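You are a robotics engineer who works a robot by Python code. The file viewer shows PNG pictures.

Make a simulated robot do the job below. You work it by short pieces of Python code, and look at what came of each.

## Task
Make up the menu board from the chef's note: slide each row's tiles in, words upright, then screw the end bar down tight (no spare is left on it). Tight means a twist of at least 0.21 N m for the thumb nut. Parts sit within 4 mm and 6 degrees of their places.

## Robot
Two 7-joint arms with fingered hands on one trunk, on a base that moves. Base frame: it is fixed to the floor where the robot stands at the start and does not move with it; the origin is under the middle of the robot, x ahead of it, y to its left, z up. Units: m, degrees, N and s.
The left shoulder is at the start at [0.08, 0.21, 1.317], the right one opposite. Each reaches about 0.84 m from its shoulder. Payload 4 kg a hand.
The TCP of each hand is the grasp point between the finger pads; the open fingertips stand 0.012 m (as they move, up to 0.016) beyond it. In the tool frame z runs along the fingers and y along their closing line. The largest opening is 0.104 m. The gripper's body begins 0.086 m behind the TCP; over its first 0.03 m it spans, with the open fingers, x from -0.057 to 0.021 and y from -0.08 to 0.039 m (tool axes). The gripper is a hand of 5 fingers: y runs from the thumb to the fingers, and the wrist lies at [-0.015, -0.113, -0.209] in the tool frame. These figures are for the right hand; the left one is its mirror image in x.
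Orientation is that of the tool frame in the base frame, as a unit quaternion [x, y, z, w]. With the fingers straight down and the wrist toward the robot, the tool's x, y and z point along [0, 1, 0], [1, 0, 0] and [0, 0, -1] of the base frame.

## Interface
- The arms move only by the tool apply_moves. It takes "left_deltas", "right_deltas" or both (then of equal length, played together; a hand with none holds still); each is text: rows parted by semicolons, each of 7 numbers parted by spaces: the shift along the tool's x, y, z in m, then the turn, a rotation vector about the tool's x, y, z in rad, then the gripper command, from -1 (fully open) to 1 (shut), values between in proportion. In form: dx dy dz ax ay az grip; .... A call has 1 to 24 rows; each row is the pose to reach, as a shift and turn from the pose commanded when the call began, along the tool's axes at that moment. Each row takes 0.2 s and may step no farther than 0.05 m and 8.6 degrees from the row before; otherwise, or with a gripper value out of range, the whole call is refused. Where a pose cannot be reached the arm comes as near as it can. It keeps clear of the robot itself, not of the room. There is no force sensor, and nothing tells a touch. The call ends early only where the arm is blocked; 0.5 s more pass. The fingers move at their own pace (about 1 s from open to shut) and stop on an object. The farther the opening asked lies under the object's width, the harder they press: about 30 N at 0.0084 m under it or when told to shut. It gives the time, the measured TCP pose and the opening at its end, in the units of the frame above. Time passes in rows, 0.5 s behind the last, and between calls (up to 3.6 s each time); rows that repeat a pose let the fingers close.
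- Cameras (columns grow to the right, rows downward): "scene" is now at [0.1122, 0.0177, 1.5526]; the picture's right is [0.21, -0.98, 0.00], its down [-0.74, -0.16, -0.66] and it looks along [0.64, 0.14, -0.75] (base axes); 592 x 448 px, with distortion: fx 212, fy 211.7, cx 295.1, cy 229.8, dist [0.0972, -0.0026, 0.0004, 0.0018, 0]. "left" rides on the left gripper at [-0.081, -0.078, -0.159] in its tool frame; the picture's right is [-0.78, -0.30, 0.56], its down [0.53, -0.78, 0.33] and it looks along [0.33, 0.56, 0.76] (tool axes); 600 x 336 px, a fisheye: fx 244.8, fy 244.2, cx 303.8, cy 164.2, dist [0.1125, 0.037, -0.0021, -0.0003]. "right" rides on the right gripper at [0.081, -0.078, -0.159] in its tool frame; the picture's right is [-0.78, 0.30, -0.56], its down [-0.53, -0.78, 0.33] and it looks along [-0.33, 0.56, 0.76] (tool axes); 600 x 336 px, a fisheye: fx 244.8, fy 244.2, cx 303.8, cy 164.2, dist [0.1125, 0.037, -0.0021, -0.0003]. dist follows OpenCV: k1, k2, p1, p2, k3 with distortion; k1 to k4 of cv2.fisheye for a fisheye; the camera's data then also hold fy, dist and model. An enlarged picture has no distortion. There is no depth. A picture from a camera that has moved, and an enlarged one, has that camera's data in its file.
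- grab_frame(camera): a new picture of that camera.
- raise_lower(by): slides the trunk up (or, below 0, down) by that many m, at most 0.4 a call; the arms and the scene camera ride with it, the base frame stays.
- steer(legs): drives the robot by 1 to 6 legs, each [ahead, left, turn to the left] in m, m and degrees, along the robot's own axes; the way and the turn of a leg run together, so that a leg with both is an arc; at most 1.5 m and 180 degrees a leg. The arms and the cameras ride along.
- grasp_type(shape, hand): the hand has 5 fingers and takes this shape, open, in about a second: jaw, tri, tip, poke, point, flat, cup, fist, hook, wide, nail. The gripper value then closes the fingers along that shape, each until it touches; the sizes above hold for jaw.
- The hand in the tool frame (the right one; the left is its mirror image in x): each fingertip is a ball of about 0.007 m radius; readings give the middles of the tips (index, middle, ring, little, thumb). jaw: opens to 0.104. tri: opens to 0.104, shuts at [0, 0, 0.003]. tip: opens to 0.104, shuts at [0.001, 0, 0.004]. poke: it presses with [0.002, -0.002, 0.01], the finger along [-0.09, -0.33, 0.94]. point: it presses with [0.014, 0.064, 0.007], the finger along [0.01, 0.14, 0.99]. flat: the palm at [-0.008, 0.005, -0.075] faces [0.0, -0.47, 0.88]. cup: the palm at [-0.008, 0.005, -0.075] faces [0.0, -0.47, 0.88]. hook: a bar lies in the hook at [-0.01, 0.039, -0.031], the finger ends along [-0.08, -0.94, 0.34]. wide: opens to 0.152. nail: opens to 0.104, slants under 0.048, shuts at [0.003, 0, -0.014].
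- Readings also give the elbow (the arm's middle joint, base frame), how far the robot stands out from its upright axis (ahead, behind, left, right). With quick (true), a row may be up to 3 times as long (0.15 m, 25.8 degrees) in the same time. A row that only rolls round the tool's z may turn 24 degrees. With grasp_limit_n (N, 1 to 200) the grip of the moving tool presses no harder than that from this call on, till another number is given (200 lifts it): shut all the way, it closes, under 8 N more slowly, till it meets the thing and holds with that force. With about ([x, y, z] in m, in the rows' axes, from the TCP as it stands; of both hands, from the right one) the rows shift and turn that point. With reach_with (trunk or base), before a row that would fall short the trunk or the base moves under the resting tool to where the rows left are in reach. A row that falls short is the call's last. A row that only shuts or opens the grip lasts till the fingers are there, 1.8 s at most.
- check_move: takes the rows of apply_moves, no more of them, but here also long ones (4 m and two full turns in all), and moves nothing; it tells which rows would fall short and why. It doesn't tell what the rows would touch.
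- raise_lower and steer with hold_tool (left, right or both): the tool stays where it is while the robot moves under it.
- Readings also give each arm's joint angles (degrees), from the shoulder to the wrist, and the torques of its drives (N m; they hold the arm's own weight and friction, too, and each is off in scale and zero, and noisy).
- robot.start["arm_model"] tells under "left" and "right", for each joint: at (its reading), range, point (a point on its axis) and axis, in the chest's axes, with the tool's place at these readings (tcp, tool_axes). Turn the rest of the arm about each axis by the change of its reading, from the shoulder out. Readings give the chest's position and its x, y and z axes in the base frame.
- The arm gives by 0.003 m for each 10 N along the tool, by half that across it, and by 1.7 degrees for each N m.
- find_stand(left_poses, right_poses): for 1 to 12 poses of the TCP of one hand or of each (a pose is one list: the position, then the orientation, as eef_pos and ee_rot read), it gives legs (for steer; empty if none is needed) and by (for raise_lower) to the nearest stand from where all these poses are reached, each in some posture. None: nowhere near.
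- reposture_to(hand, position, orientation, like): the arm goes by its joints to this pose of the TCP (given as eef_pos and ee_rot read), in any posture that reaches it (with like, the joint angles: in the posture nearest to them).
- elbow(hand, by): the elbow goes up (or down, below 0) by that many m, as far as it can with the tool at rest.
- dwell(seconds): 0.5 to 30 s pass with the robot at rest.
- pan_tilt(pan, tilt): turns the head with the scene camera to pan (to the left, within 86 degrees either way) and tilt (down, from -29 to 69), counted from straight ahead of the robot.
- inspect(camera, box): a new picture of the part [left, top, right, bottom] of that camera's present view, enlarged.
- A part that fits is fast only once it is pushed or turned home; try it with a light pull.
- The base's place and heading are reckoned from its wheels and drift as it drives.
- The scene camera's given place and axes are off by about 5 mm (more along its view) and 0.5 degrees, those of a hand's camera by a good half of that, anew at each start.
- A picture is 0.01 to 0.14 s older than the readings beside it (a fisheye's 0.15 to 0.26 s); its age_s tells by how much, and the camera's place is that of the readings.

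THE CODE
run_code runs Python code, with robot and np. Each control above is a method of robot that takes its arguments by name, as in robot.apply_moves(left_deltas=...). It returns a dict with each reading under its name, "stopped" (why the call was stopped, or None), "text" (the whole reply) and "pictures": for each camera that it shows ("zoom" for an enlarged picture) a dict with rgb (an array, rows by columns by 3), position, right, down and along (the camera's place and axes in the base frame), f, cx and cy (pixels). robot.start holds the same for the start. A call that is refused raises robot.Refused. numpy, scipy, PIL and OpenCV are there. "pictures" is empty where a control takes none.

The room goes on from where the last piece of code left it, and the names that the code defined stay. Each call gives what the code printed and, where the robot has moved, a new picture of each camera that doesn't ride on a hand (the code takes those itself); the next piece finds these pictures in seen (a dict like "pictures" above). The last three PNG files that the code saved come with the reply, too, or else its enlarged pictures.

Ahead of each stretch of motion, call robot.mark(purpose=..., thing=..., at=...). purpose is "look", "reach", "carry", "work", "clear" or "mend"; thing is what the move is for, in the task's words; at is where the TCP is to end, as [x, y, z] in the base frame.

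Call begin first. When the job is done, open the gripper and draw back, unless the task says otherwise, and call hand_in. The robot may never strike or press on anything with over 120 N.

Request:
begin()

```text
The code runs in /workdir/runs/start0.
time: 0.0
left_eef_pos: [0.3677, 0.286, 1.0856]
left_ee_rot: [0.707, 0.707, -0.001, -0.001]
left_opening: 0.1037
left_shape: jaw
left_fingertips: [[-0.0059, 0.0584, 0.003], [0.0114, 0.0593, 0.0037], [0.0277, 0.0595, 0.0002], [0.0434, 0.057, -0.0183], [-0.0005, -0.0583, 0.0018]]
left_joint angles: [36.1, 16.3, -8.5, 134.7, 20.4, -115.3, -12.5]
left_joint torques: [-0.3, 4.48, -0.05, 4.0, 0.2, 0.76, -0.05]
left_elbow: [0.129, 0.2509, 1.0234]
right_eef_pos: [0.5481, -0.1372, 1.1649]
right_ee_rot: [0.707, 0.707, 0.0, -0.001]
right_opening: 0.1036
right_shape: jaw
right_fingertips: [[0.0061, 0.0582, 0.0033], [-0.011, 0.0586, 0.0041], [-0.0276, 0.0584, 0.0005], [-0.0423, 0.0573, -0.0182], [0.0001, -0.0589, 0.0015]]
right_joint angles: [-30.3, 54.2, 27.9, 98.5, -26.7, -106.9, -12.2]
right_joint torques: [0.66, 12.97, -1.35, 2.02, 0.34, 0.97, 0.01]
right_elbow: [0.2748, -0.0846, 1.1252]
trunk travel left (down, up): [-0.692, 0.148]
robot x, y, heading: [0.0004, -0.0046, -0.2]
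stands out: [0.624, 0.27, 0.349, 0.297]
chest position: [0.0024, 0.0005, 1.3162]
chest axes: [[1.0, 0.0, -0.0023], [0.0, 1.0, -0.0006], [0.0023, 0.0006, 1.0]]
head pan, tilt: [12.0, 48.8]
at 0 s; pictures: scene
```

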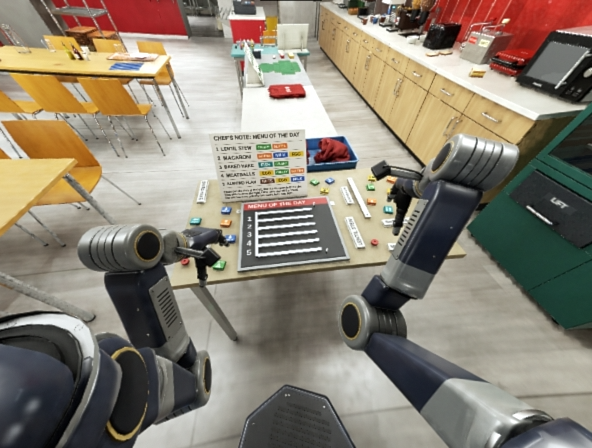

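```python
from PIL import Image
import json
def save(p,name,scale=1):
    im=Image.fromarray(p['rgb'])
    if scale!=1: im=im.resize((im.width*scale,im.height*scale),Image.LANCZOS)
    im.save(name)
print(robot.start.keys())
print(robot.start['arm_model'])
for n,b in [('a',[200,120,320,210]),('b',[225,185,365,285]),('c',[150,120,450,320])]:
    r=robot.inspect(camera='scene',box=b)
    p=r['pictures']['zoom']; print({k:v for k,v in p.items() if k!='rgb'},p['rgb'].shape)
    save(p,n+'.png')
print(r['text'])
```

```text
dict_keys(['stopped', 'text', 'time', 'left_eef_pos', 'left_ee_rot', 'left_opening', 'left_shape', 'left_fingertips', 'left_joint angles', 'left_joint torques', 'left_elbow', 'right_eef_pos', 'right_ee_rot', 'right_opening', 'right_shape', 'right_fingertips', 'right_joint angles', 'right_joint torques', 'right_elbow', 'trunk travel left (down, up)', 'robot x, y, heading', 'stands out', 'chest position', 'chest axes', 'head pan, tilt', 'pictures', 'arm_model'])
{'left': {'at': [36.15, 16.34, -8.54, 134.75, 20.43, -115.31, -12.5], 'range': [[-107.0, 107.0], [-66.0, 124.0], [-147.0, 147.0], [2.0, 147.0], [-164.0, 164.0], [-115.0, 115.0], [-172.0, 172.0]], 'point': [[0.0768, 0.2091, 0.0704], [0.077, 0.2091, 0.0004], [0.0976, 0.2241, -0.0859], [0.1287, 0.2503, -0.2929], [0.1561, 0.2605, -0.1993], [0.2468, 0.3003, -0.0209], [0.2891, 0.3003, -0.0767]], 'axis': [[-0.0023, -0.0006, 1.0], [0.5899, -0.8075, 0.0008], [-0.2293, -0.1665, 0.959], [0.4684, -0.8826, -0.0413], [-0.4445, -0.1951, -0.8743], [0.1724, -0.9764, 0.1302], [-0.6045, -0.0005, 0.7966]], 'slides': [False, False, False, False, False, False, False], 'tcp': [0.361, 0.2854, -0.2298], 'tool_axes': [[0.0001, 1.0, 0.0007], [1.0, -0.0001, 0.0034], [0.0034, 0.0007, -1.0]]}, 'right': {'at': [-30.28, 54.24, 27.91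, 98.53, -26.66, -106.93, -12.24], 'range': [[-107.0, 107.0], [-66.0, 124.0], [-147.0, 147.0], [2.0, 147.0], [-164.0, 164.0], [-115.0, 115.0], [-172.0, 172.0]], 'point': [[0.0768, -0.2109, 0.0701], [0.077, -0.2109, 0.0001], [0.1402, -0.174, -0.0523], [0.274, -0.0851, -0.189], [0.3127, -0.1123, -0.1031], [0.4287, -0.1538, 0.0595], [0.471, -0.1538, 0.0038]], 'axis': [[0.0023, 0.0006, -1.0], [0.5042, -0.8636, 0.0006], [0.7021, 0.4095, -0.5825], [0.2102, -0.9008, -0.38], [0.5686, -0.2036, 0.7971], [-0.169, -0.9771, -0.129], [0.6046, 0.0006, -0.7965]], 'slides': [False, False, False, False, False, False, False], 'tcp': [0.5429, -0.1387, -0.1493], 'tool_axes': [[0.0001, 1.0, 0.0008], [1.0, -0.0001, 0.0035], [0.0035, 0.0008, -1.0]]}}
{'position': array([0.1122, 0.0177, 1.5526]), 'right': array([ 2.076e-01, -9.782e-01,  2.000e-04]), 'down': array([-0.7377, -0.1567, -0.6567]), 'along': array([ 0.6424,  0.1362, -0.7542]), 'f': 1060.9, 'cx': 467.8, 'cy': 542.0, 'age_s': 0.054} (450, 592, 3)
{'position': array([0.1122, 0.0177, 1.5526]), 'right': array([ 2.076e-01, -9.782e-01,  2.000e-04]), 'down': array([-0.7377, -0.1567, -0.6567]), 'along': array([ 0.6424,  0.1362, -0.7542]), 'f': 905.5, 'cx': 296.9, 'cy': 203.3, 'age_s': 0.054} (450, 592, 3)
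{'position': array([0.1122, 0.0177, 1.5526]), 'right': array([ 2.076e-01, -9.782e-01,  2.000e-04]), 'down': array([-0.7377, -0.1567, -0.6567]), 'along': array([ 0.6424,  0.1362, -0.7542]), 'f': 436.9, 'cx': 288.0, 'cy': 244.3, 'age_s': 0.054} (450, 592, 3)
2.06 times; it has an f, cx and cy of its own
at 0 s; pictures: a.png, b.png, c.png
```

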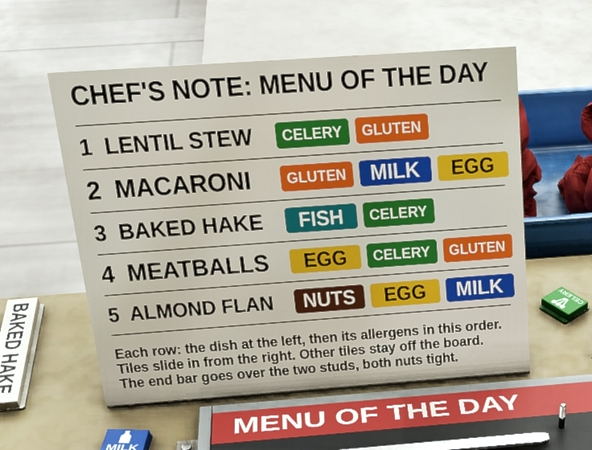

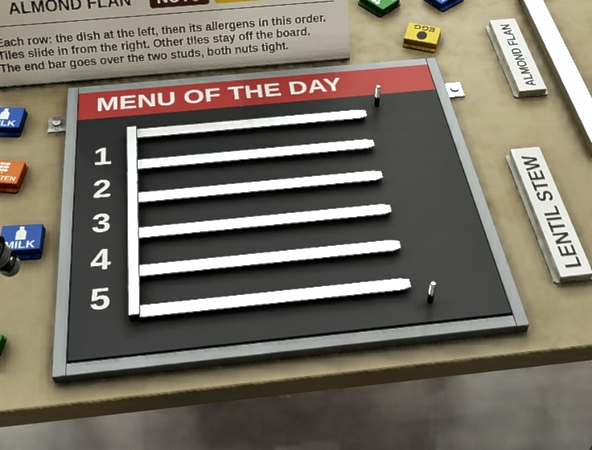

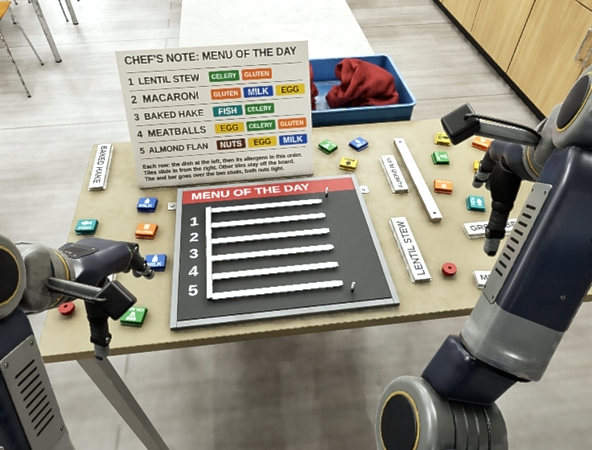

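```python
for n,b in [('a',[160,170,260,245]),('b',[300,160,400,235]),('c',[330,200,440,280])]:
    r=robot.inspect(camera='scene',box=b)
    p=r['pictures']['zoom']
    save(p,n+'.png',2)
```

```text
at 0 s; pictures: a.png, b.png, c.png
```

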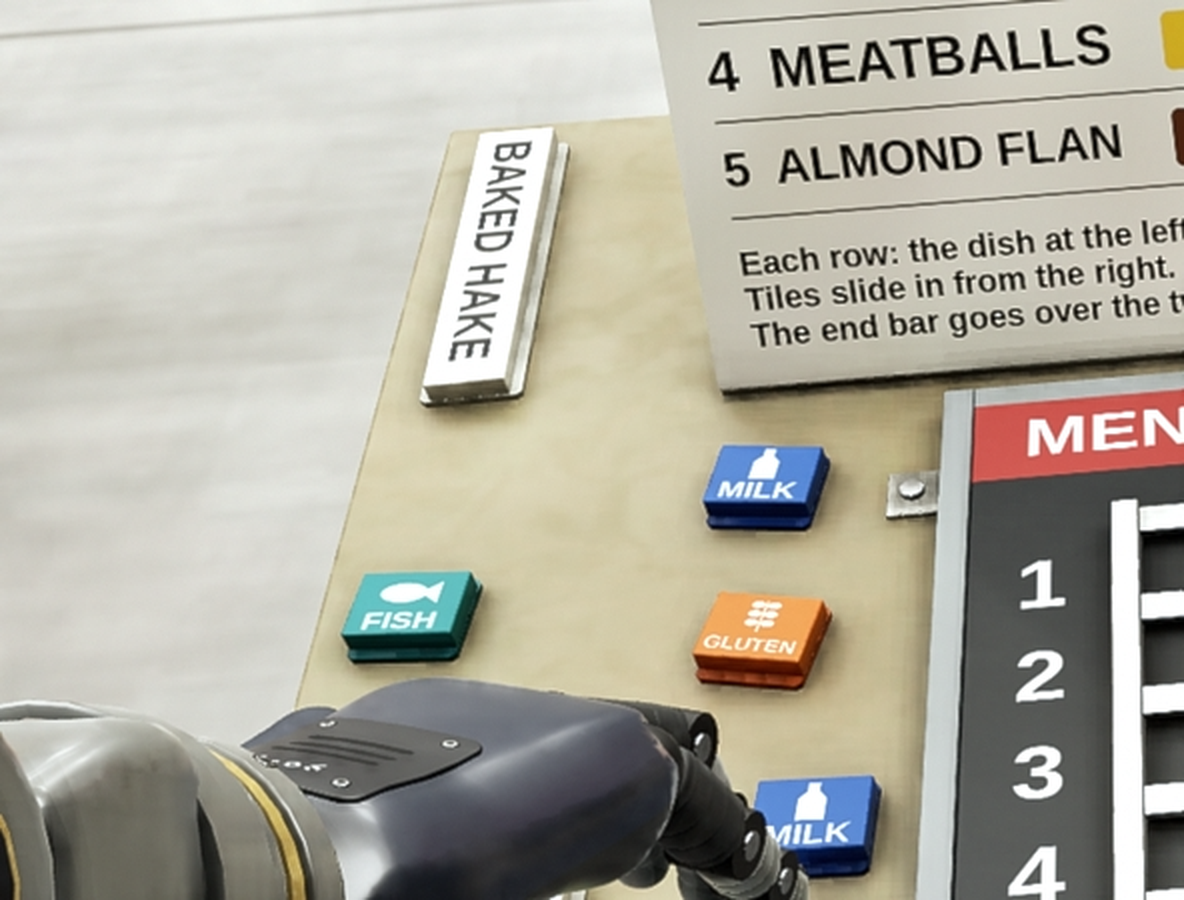

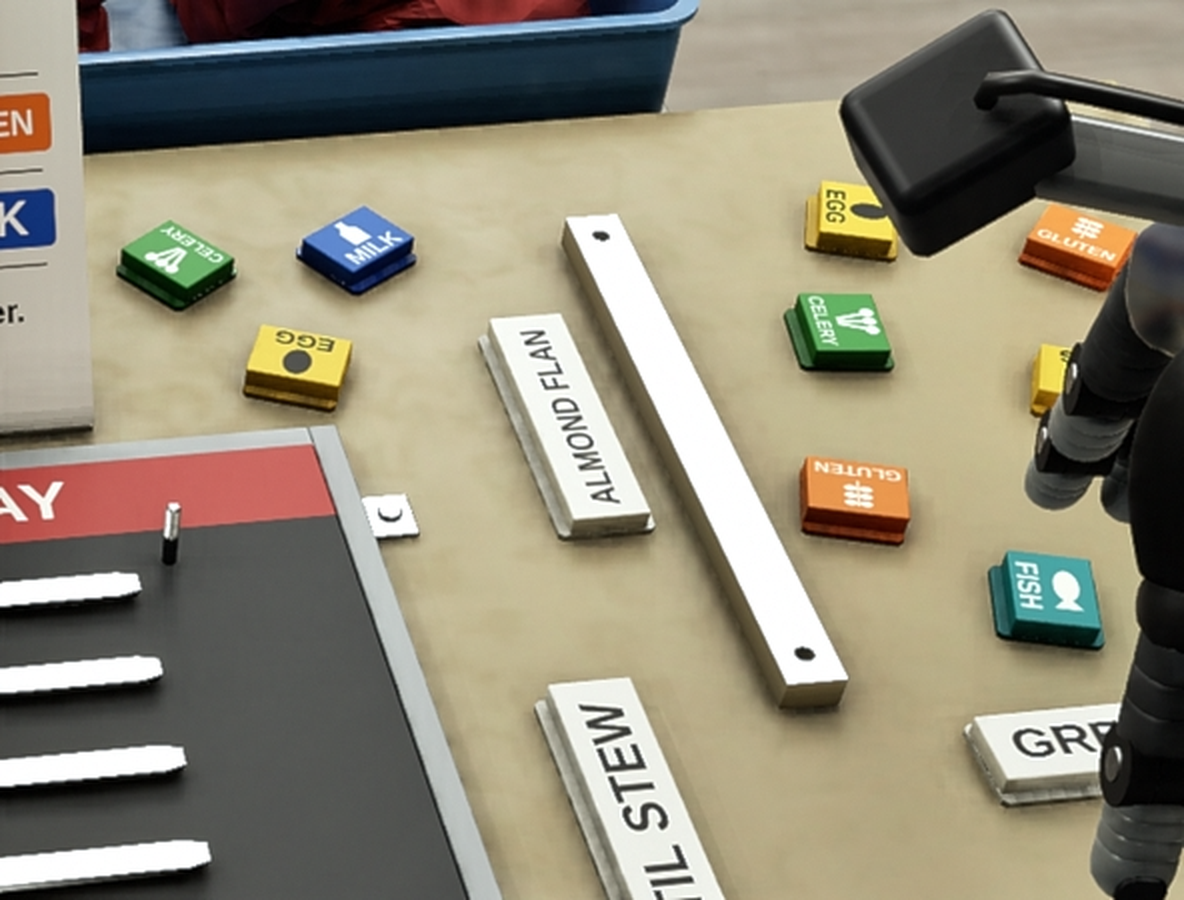

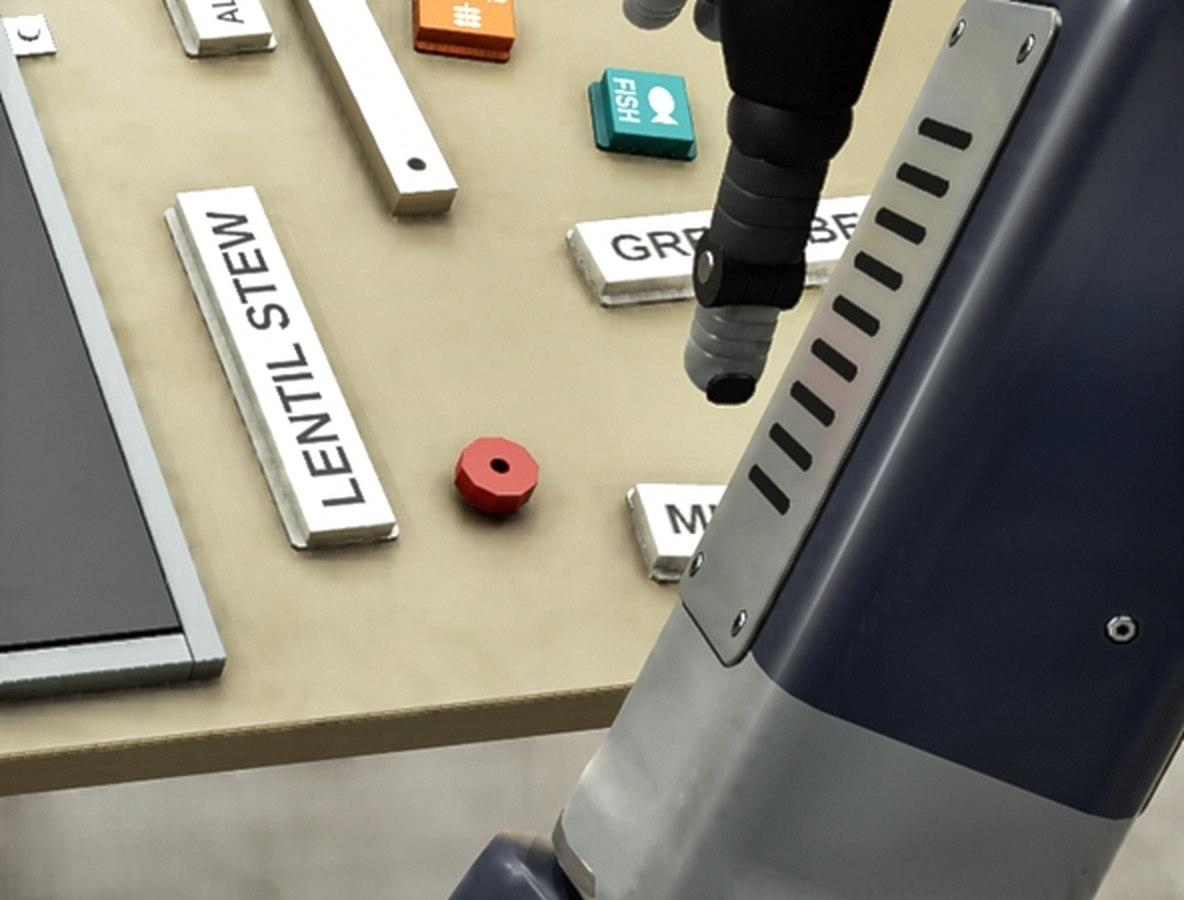

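```python
for c in ['left','right']:
    r=robot.grab_frame(camera=c)
    p=r['pictures'][c]; print({k:v for k,v in p.items() if k!='rgb'})
    save(p,c+'.png',2)
r=robot.grab_frame(camera='scene'); p=r['pictures']['scene']; print({k:v for k,v in p.items() if k!='rgb'})
save(p,'s.png',2)
```

```text
{'position': array([0.2889, 0.2052, 1.2441]), 'right': array([-0.2973, -0.7767, -0.5552]), 'down': array([-0.7765,  0.5352, -0.3329]), 'along': array([ 0.5557,  0.3321, -0.7623]), 'f': 244.8, 'cx': 303.8, 'cy': 164.2, 'fy': 244.2, 'dist': array([ 0.1125,  0.037 , -0.0021, -0.0003]), 'model': 'fisheye', 'age_s': 0.191}
{'position': array([ 0.469 , -0.0583,  1.3241]), 'right': array([ 0.2979, -0.7756,  0.5566]), 'down': array([-0.7771, -0.5356, -0.3304]), 'along': array([ 0.5543, -0.3341, -0.7623]), 'f': 244.8, 'cx': 303.8, 'cy': 164.2, 'fy': 244.2, 'dist': array([ 0.1125,  0.037 , -0.0021, -0.0003]), 'model': 'fisheye', 'age_s': 0.251}
{'position': array([0.1122, 0.0177, 1.5526]), 'right': array([ 2.076e-01, -9.782e-01,  2.000e-04]), 'down': array([-0.7377, -0.1567, -0.6567]), 'along': array([ 0.6424,  0.1362, -0.7542]), 'f': 212.0, 'cx': 295.1, 'cy': 229.8, 'fy': 211.7, 'dist': array([ 0.0972, -0.0026,  0.0004,  0.0018,  0.    ]), 'model': 'radial', 'age_s': 0.054}
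at 0 s; pictures: left.png, right.png, s.png
```

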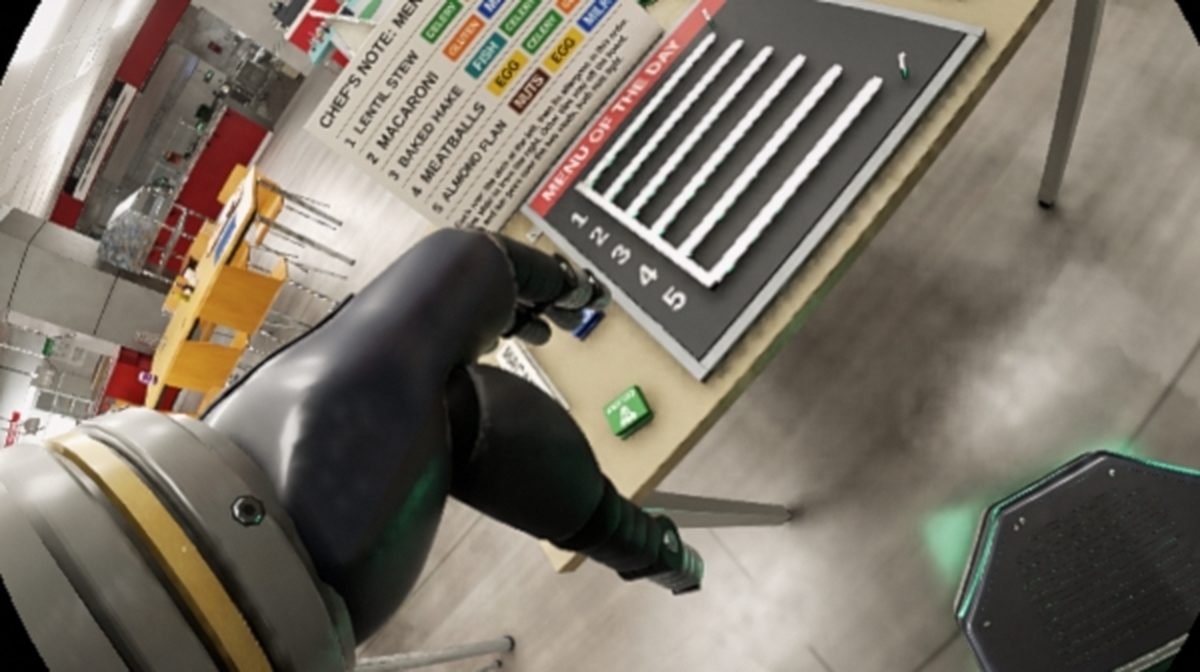

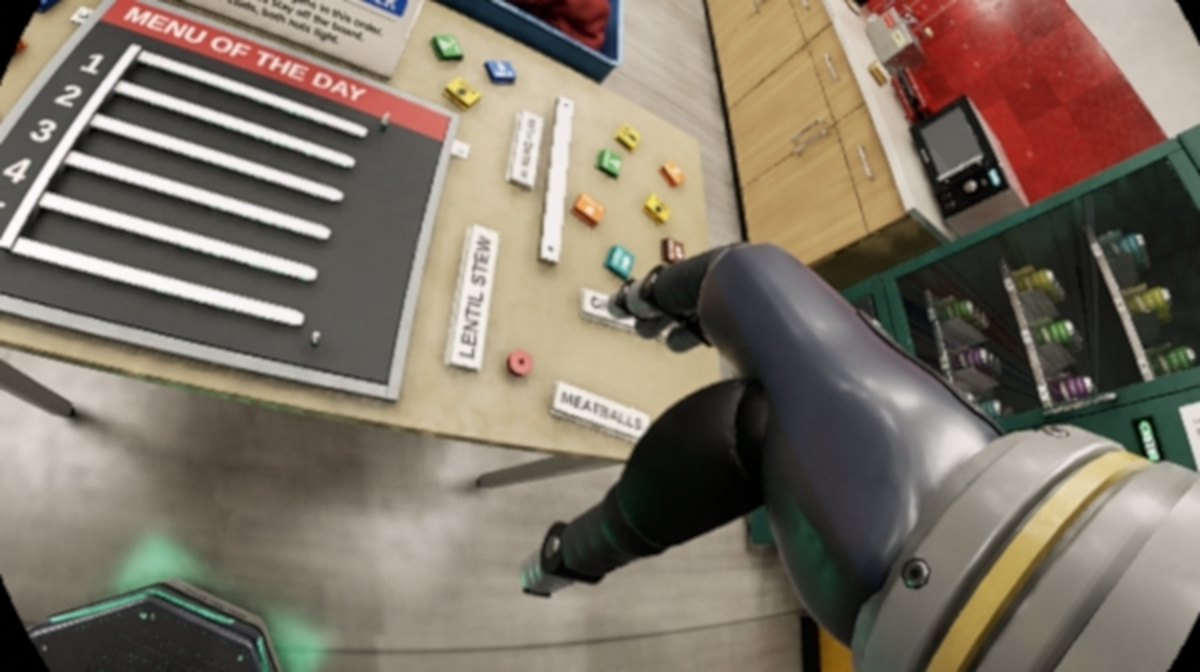

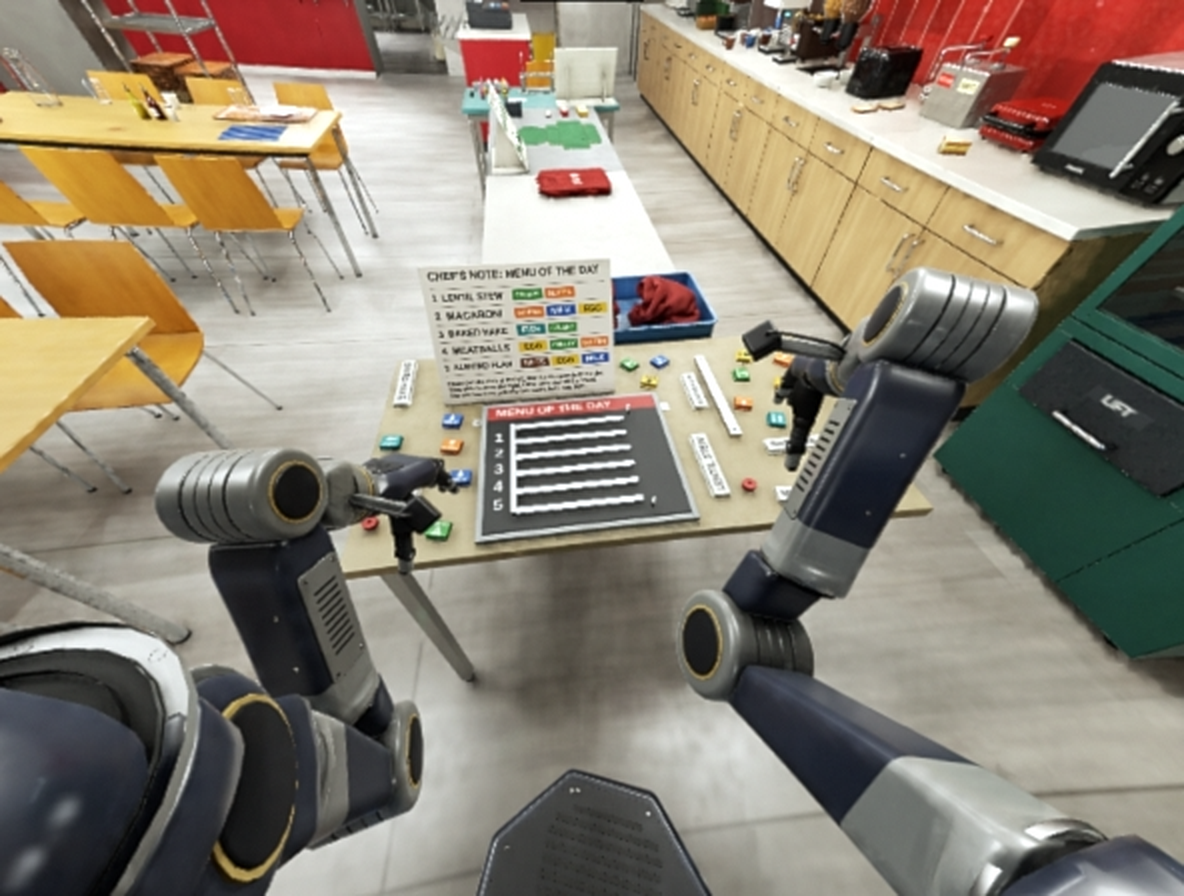

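```python
import cv2
from scipy.spatial.transform import Rotation as Rot
P={}
def zoom(cam,box,name=None,scale=2):
    r=robot.inspect(camera=cam,box=[int(b) for b in box]); p=r['pictures']['zoom']
    if name: 
        P[name]=p; save(p,name+'.png',scale)
    return p
def camR(p): return np.array([p['right'],p['down'],p['along']],float)
def ray(p,u,v):
    if 'dist' in p and p.get('model'):
        K=np.array([[p['f'],0,p['cx']],[0,p['fy'],p['cy']],[0,0,1]],float)
        pt=np.array([[[u,v]]],float)
        if p['model']=='fisheye': x=cv2.fisheye.undistortPoints(pt,K,np.array(p['dist'],float))[0,0]
        else: x=cv2.undistortPoints(pt,K,np.array(p['dist'],float))[0,0]
    else: x=[(u-p['cx'])/p['f'],(v-p['cy'])/p['f']]
    d=camR(p).T@np.array([x[0],x[1],1.]); return np.array(p['position'],float),d/np.linalg.norm(d)
def proj(p,X):
    X=np.atleast_2d(np.array(X,float)); c=(X-p['position'])@camR(p).T
    if 'dist' in p and p.get('model'):
        x=c[:,0]/c[:,2]; y=c[:,1]/c[:,2]; r2=x*x+y*y; k=p['dist']
        if p['model']=='fisheye':
            r=np.hypot(c[:,0],c[:,1]); th=np.arctan2(r,c[:,2]); td=th*(1+k[0]*th**2+k[1]*th**4+k[2]*th**6+k[3]*th**8)
            xd=c[:,0]/np.maximum(r,1e-9)*td; yd=c[:,1]/np.maximum(r,1e-9)*td
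        else:
            s=1+k[0]*r2+k[1]*r2**2+k[4]*r2**3
            xd=x*s+2*k[2]*x*y+k[3]*(r2+2*x*x); yd=y*s+k[2]*(r2+2*y*y)+2*k[3]*x*y
        return np.stack([p['f']*xd+p['cx'],p['fy']*yd+p['cy']],1)
    return np.stack([p['f']*c[:,0]/c[:,2]+p['cx'],p['f']*c[:,1]/c[:,2]+p['cy']],1)
def hit(p,u,v,z):
    o,d=ray(p,u,v); return o+d*(z-o[2])/d[2]
def tri(obs):
    A=np.zeros((3,3));b=np.zeros(3);rs=[]
    for p,u,v in obs:
        o,d=ray(p,u,v);M=np.eye(3)-np.outer(d,d);A+=M;b+=M@o;rs.append((o,M))
    X=np.linalg.solve(A,b); return X,[round(float(np.linalg.norm(M@(X-o))),4) for o,M in rs]
np.set_printoptions(precision=4,suppress=True,linewidth=160)
zoom('scene',[290,190,360,275],'s1')
zoom('right',[130,40,250,205],'r1')
zoom('left',[330,0,500,100],'l1')
for k in P: print(k,{a:v for a,v in P[k].items() if a!='rgb'},P[k]['rgb'].shape)
```

```text
s1 {'position': array([0.1122, 0.0177, 1.5526]), 'right': array([ 0.2076, -0.9782,  0.0002]), 'down': array([-0.7377, -0.1567, -0.6567]), 'along': array([ 0.6424,  0.1362, -0.7542]), 'f': 1125.3, 'cx': 138.9, 'cy': 211.0, 'age_s': 0.054} (450, 592, 3)
r1 {'position': array([ 0.469 , -0.0583,  1.3241]), 'right': array([ 0.2979, -0.7756,  0.5566]), 'down': array([-0.7771, -0.5356, -0.3304]), 'along': array([ 0.5543, -0.3341, -0.7623]), 'f': 758.1, 'cx': 703.9, 'cy': 457.3, 'age_s': 0.251} (600, 600, 3)
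l1 {'position': array([0.2889, 0.2052, 1.2441]), 'right': array([-0.2973, -0.7767, -0.5552]), 'down': array([-0.7765,  0.5352, -0.3329]), 'along': array([ 0.5557,  0.3321, -0.7623]), 'f': 652.1, 'cx': -71.3, 'cy': 668.7, 'age_s': 0.191} (600, 600, 3)
at 0 s; pictures: s1.png, r1.png, l1.png
```

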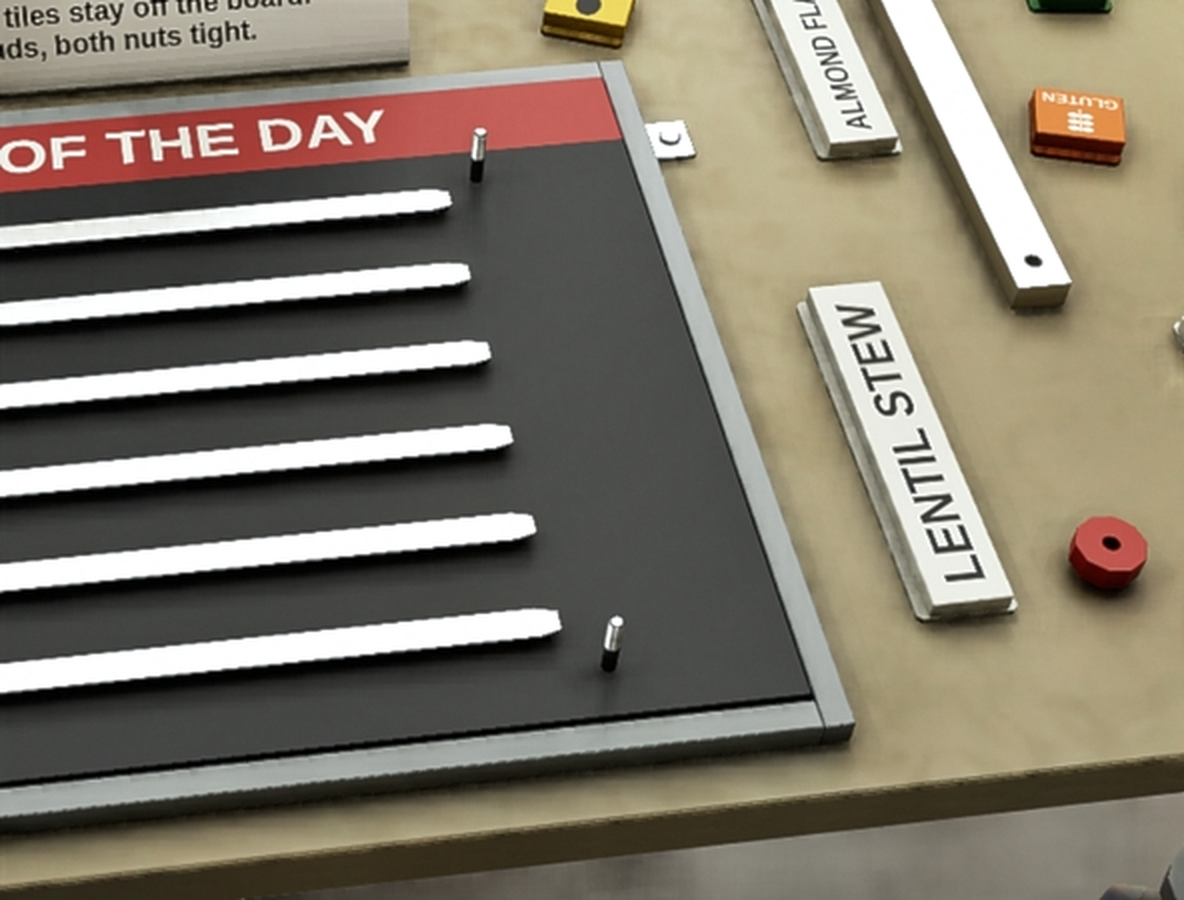

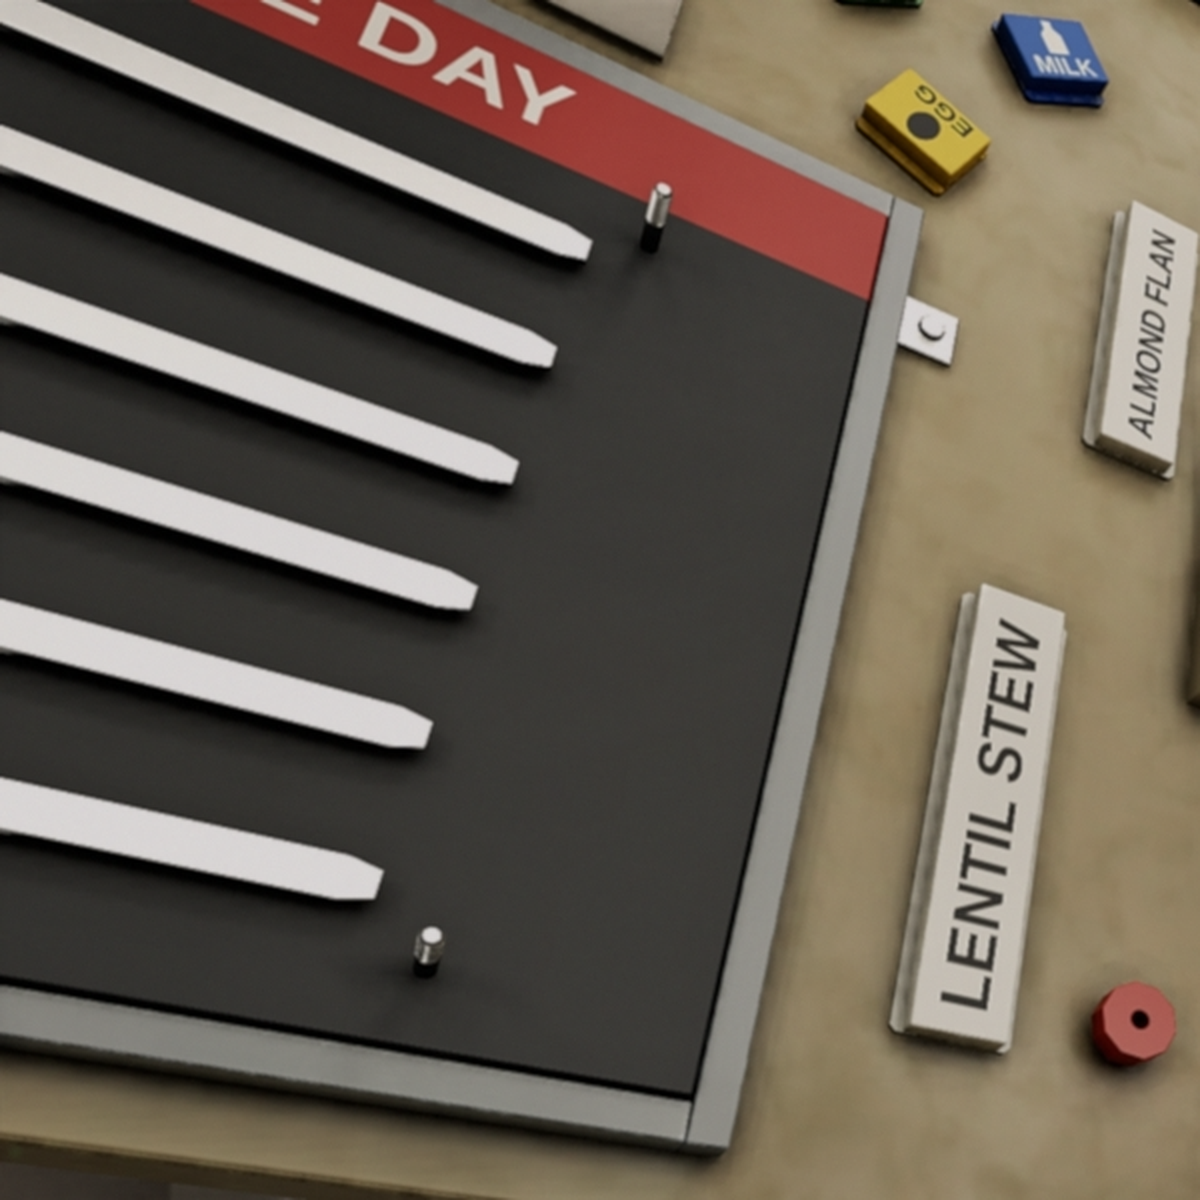

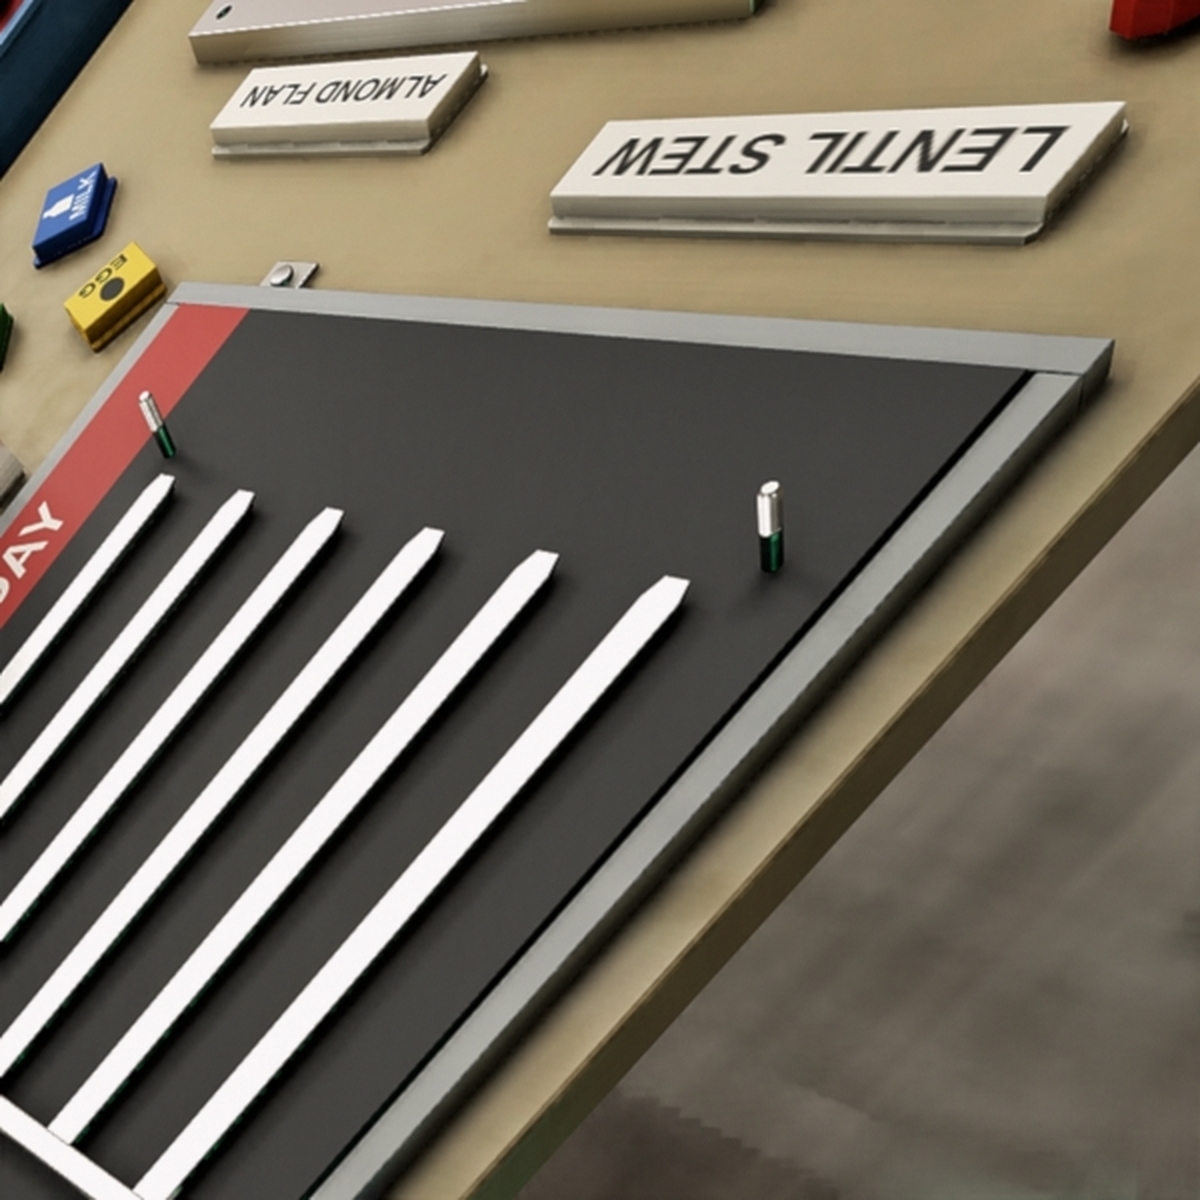

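```python
def T(*obs,s=2):
    return tri([(P[n],u/s-.5,v/s-.5) for n,u,v in obs])
feat={
'studN top':[('s1',616,622),('r1',431,936),('l1',769,487)],
'studF top':[('s1',480,132),('r1',664,189),('l1',146,395)],
'studN base':[('s1',609,664),('r1',426,967),('l1',772,566)],
'studF base':[('s1',477,178),('r1',650,246),('l1',168,454)],
'frame NR':[('s1',855,724),('r1',730,1147),('l1',1114,340)],
'frame FR':[('s1',622,61),('r1',923,209),('l1',183,283)],
'red R bot':[('s1',620,140),('r1',868,300),('l1',249,309)],
'red R top':[('s1',601,77),('r1',889,217),('l1',179,305)],
'rail6':[('s1',560,622),('r1',379,885),('l1',678,577)],
'rail5':[('s1',535,526),('r1',428,735),('l1',548,551)],
'rail4':[('s1',512,435),('r1',474,598),('l1',435,529)],
'rail3':[('s1',490,352),('r1',515,472),('l1',335,509)],
'rail2':[('s1',469,273),('r1',554,356),('l1',246,491)],
'rail1':[('s1',450,199),('r1',589,250),('l1',168,475)],
'LS a':[('s1',808,288),('r1',982,584),('l1',552,197)],
'LS b':[('s1',880,281),('r1',1065,612),('l1',608,122)],
'LS c':[('s1',1012,597),('r1',1012,1044),('l1',1125,101)],
'LS d':[('s1',932,605),('r1',912,1028),('l1',1047,196)],
'nut hole':[('s1',1111,543),('r1',1140,1019)],
'screw':[('s1',671,136),('r1',932,327),('l1',282,272)],
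}
F={}
for k,o in feat.items():
    F[k],res=T(*o); print(k,F[k],res, T(*o[:2])[0], T(*o[1:])[0] if len(o)>2 else '')
```

```text
studN top [0.6006 0.     0.9026] [0.0021, 0.0012, 0.0012] [ 0.6001 -0.0003  0.9022] [0.6004 0.0011 0.9041]
studF top [0.8416 0.0857 0.9061] [0.0016, 0.001, 0.0007] [0.8335 0.0835 0.9143] [0.8409 0.0864 0.9061]
studN base [ 0.6015 -0.0002  0.8743] [0.002, 0.0016, 0.0005] [ 0.6006 -0.0005  0.8757] [0.6011 0.001  0.8755]
studF base [0.8436 0.086  0.8776] [0.0022, 0.0013, 0.0012] [0.8332 0.0831 0.8885] [0.8429 0.087  0.8777]
frame NR [ 0.5972 -0.0897  0.8711] [0.0026, 0.0023, 0.0008] [ 0.5985 -0.0901  0.8673] [ 0.5966 -0.0878  0.8738]
frame FR [0.9362 0.033  0.877 ] [0.0028, 0.002, 0.001] [0.9136 0.0303 0.8975] [0.9343 0.0344 0.8777]
red R bot [0.8813 0.0271 0.8785] [0.0018, 0.0011, 0.0009] [0.8703 0.0255 0.889 ] [0.8804 0.028  0.879 ]
red R top [0.9229 0.0406 0.8771] [0.0022, 0.0015, 0.0012] [0.906  0.0381 0.8924] [0.9215 0.0417 0.8776]
rail6 [0.6122 0.0197 0.8818] [0.0025, 0.0013, 0.0014] [0.6117 0.0194 0.8813] [0.612  0.0209 0.8836]
rail5 [0.654  0.0348 0.8827] [0.0024, 0.0012, 0.0014] [0.6527 0.0342 0.8837] [0.6538 0.0359 0.8841]
rail4 [0.6961 0.0497 0.8832] [0.002, 0.001, 0.0012] [0.6932 0.0487 0.8868] [0.6958 0.0507 0.8841]
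rail3 [0.7376 0.0647 0.8839] [0.002, 0.001, 0.0012] [0.7337 0.0633 0.8885] [0.7374 0.0657 0.8846]
rail2 [0.7795 0.0796 0.8845] [0.0018, 0.0008, 0.0012] [0.7747 0.078  0.8898] [0.7793 0.0805 0.8849]
rail1 [0.8206 0.0942 0.8853] [0.0016, 0.0008, 0.001] [0.8141 0.0921 0.8922] [0.8203 0.0951 0.8854]
LS a [ 0.8083 -0.0598  0.8754] [0.0025, 0.0022, 0.0007] [ 0.7985 -0.0593  0.8869] [ 0.8066 -0.0581  0.8766]
LS b [ 0.8194 -0.0887  0.8755] [0.003, 0.0026, 0.0005] [ 0.8098 -0.0878  0.8861] [ 0.8171 -0.0864  0.8775]
LS c [ 0.6667 -0.1454  0.8717] [0.0024, 0.0019, 0.001] [ 0.6703 -0.1468  0.8647] [ 0.6658 -0.1433  0.8745]
LS d [ 0.6546 -0.1156  0.873 ] [0.002, 0.0016, 0.0007] [ 0.6551 -0.1159  0.8713] [ 0.6537 -0.1139  0.875 ]
nut hole [ 0.699  -0.181   0.8711] [0.0031, 0.0031] [ 0.699  -0.181   0.8711] 
screw [0.8953 0.0058 0.8725] [0.0027, 0.0017, 0.001] [0.8771 0.0042 0.8899] [0.8938 0.0073 0.8734]
at 0 s; pictures: none, as the robot has not moved
```

```python
from PIL import ImageDraw
def ortho(ps,z,x0,x1,y0,y1,res=0.001,ang=0,org=(0,0),name=None,grid=0.05):
    # picture up = +x', right = -y'
    xs=np.arange(x1,x0,-res)-res/2; ys=np.arange(y1,y0,-res)-res/2
    X,Y=np.meshgrid(xs,ys,indexing='ij'); c,s=np.cos(np.radians(ang)),np.sin(np.radians(ang))
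    W=np.stack([org[0]+c*X-s*Y,org[1]+s*X+c*Y,np.full(X.shape,z)],-1).reshape(-1,3)
    out=np.zeros(X.shape+(3,),np.uint8); best=np.full(X.shape,-1.)
    for p in ps:
        uv=proj(p,W).reshape(X.shape+(2,)).astype(np.float32); h,w=p['rgb'].shape[:2]
        front=((W-p['position'])@np.array(p['along'])).reshape(X.shape)>0.01
        m=np.minimum(np.minimum(uv[...,0],w-1-uv[...,0]),np.minimum(uv[...,1],h-1-uv[...,1]))
        m[~front]=-1
        im=cv2.remap(p['rgb'],uv[...,0],uv[...,1],cv2.INTER_CUBIC)
        k=(m>best)&(m>=0); out[k]=im[k]; best[k]=m[k]
    if name:
        im=Image.fromarray(out); d=ImageDraw.Draw(im)
        if grid:
            for x in np.arange(np.ceil(x0/grid)*grid,x1,grid):
                r=(x1-x)/res; d.line([0,r,8,r],fill=(255,0,255)); d.text((10,r-5),'%.3f'%x,fill=(255,0,255))
                for y in np.arange(np.ceil(y0/grid)*grid,y1,grid):
                    cc=(y1-y)/res; d.line([cc-3,r,cc+3,r],fill=(255,0,255)); d.line([cc,r-3,cc,r+3],fill=(255,0,255))
            for y in np.arange(np.ceil(y0/grid)*grid,y1,grid):
                cc=(y1-y)/res; d.text((cc-14,2),'%.3f'%y,fill=(255,0,255))
        im.save(name+'.png')
    return out
S0=[zoom('scene',[x,y,x+98,y+74]) for x in range(150,440,80) for y in (155,215)]
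R0=[zoom('right',[x,y,x+100,y+100]) for x in range(0,330,80) for y in (0,80,150)]
L0=[zoom('left',[x,y,x+100,y+100]) for x in range(220,480,80) for y in (0,80,160)]
ortho(S0,0.876,0.35,1.2,-0.55,0.65,name='a');ortho(R0,0.876,0.35,1.2,-0.55,0.65,name='b');ortho(L0,0.876,0.35,1.2,-0.55,0.65,name='c');
```

```text
at 0 s; pictures: a.png, b.png, c.png
```

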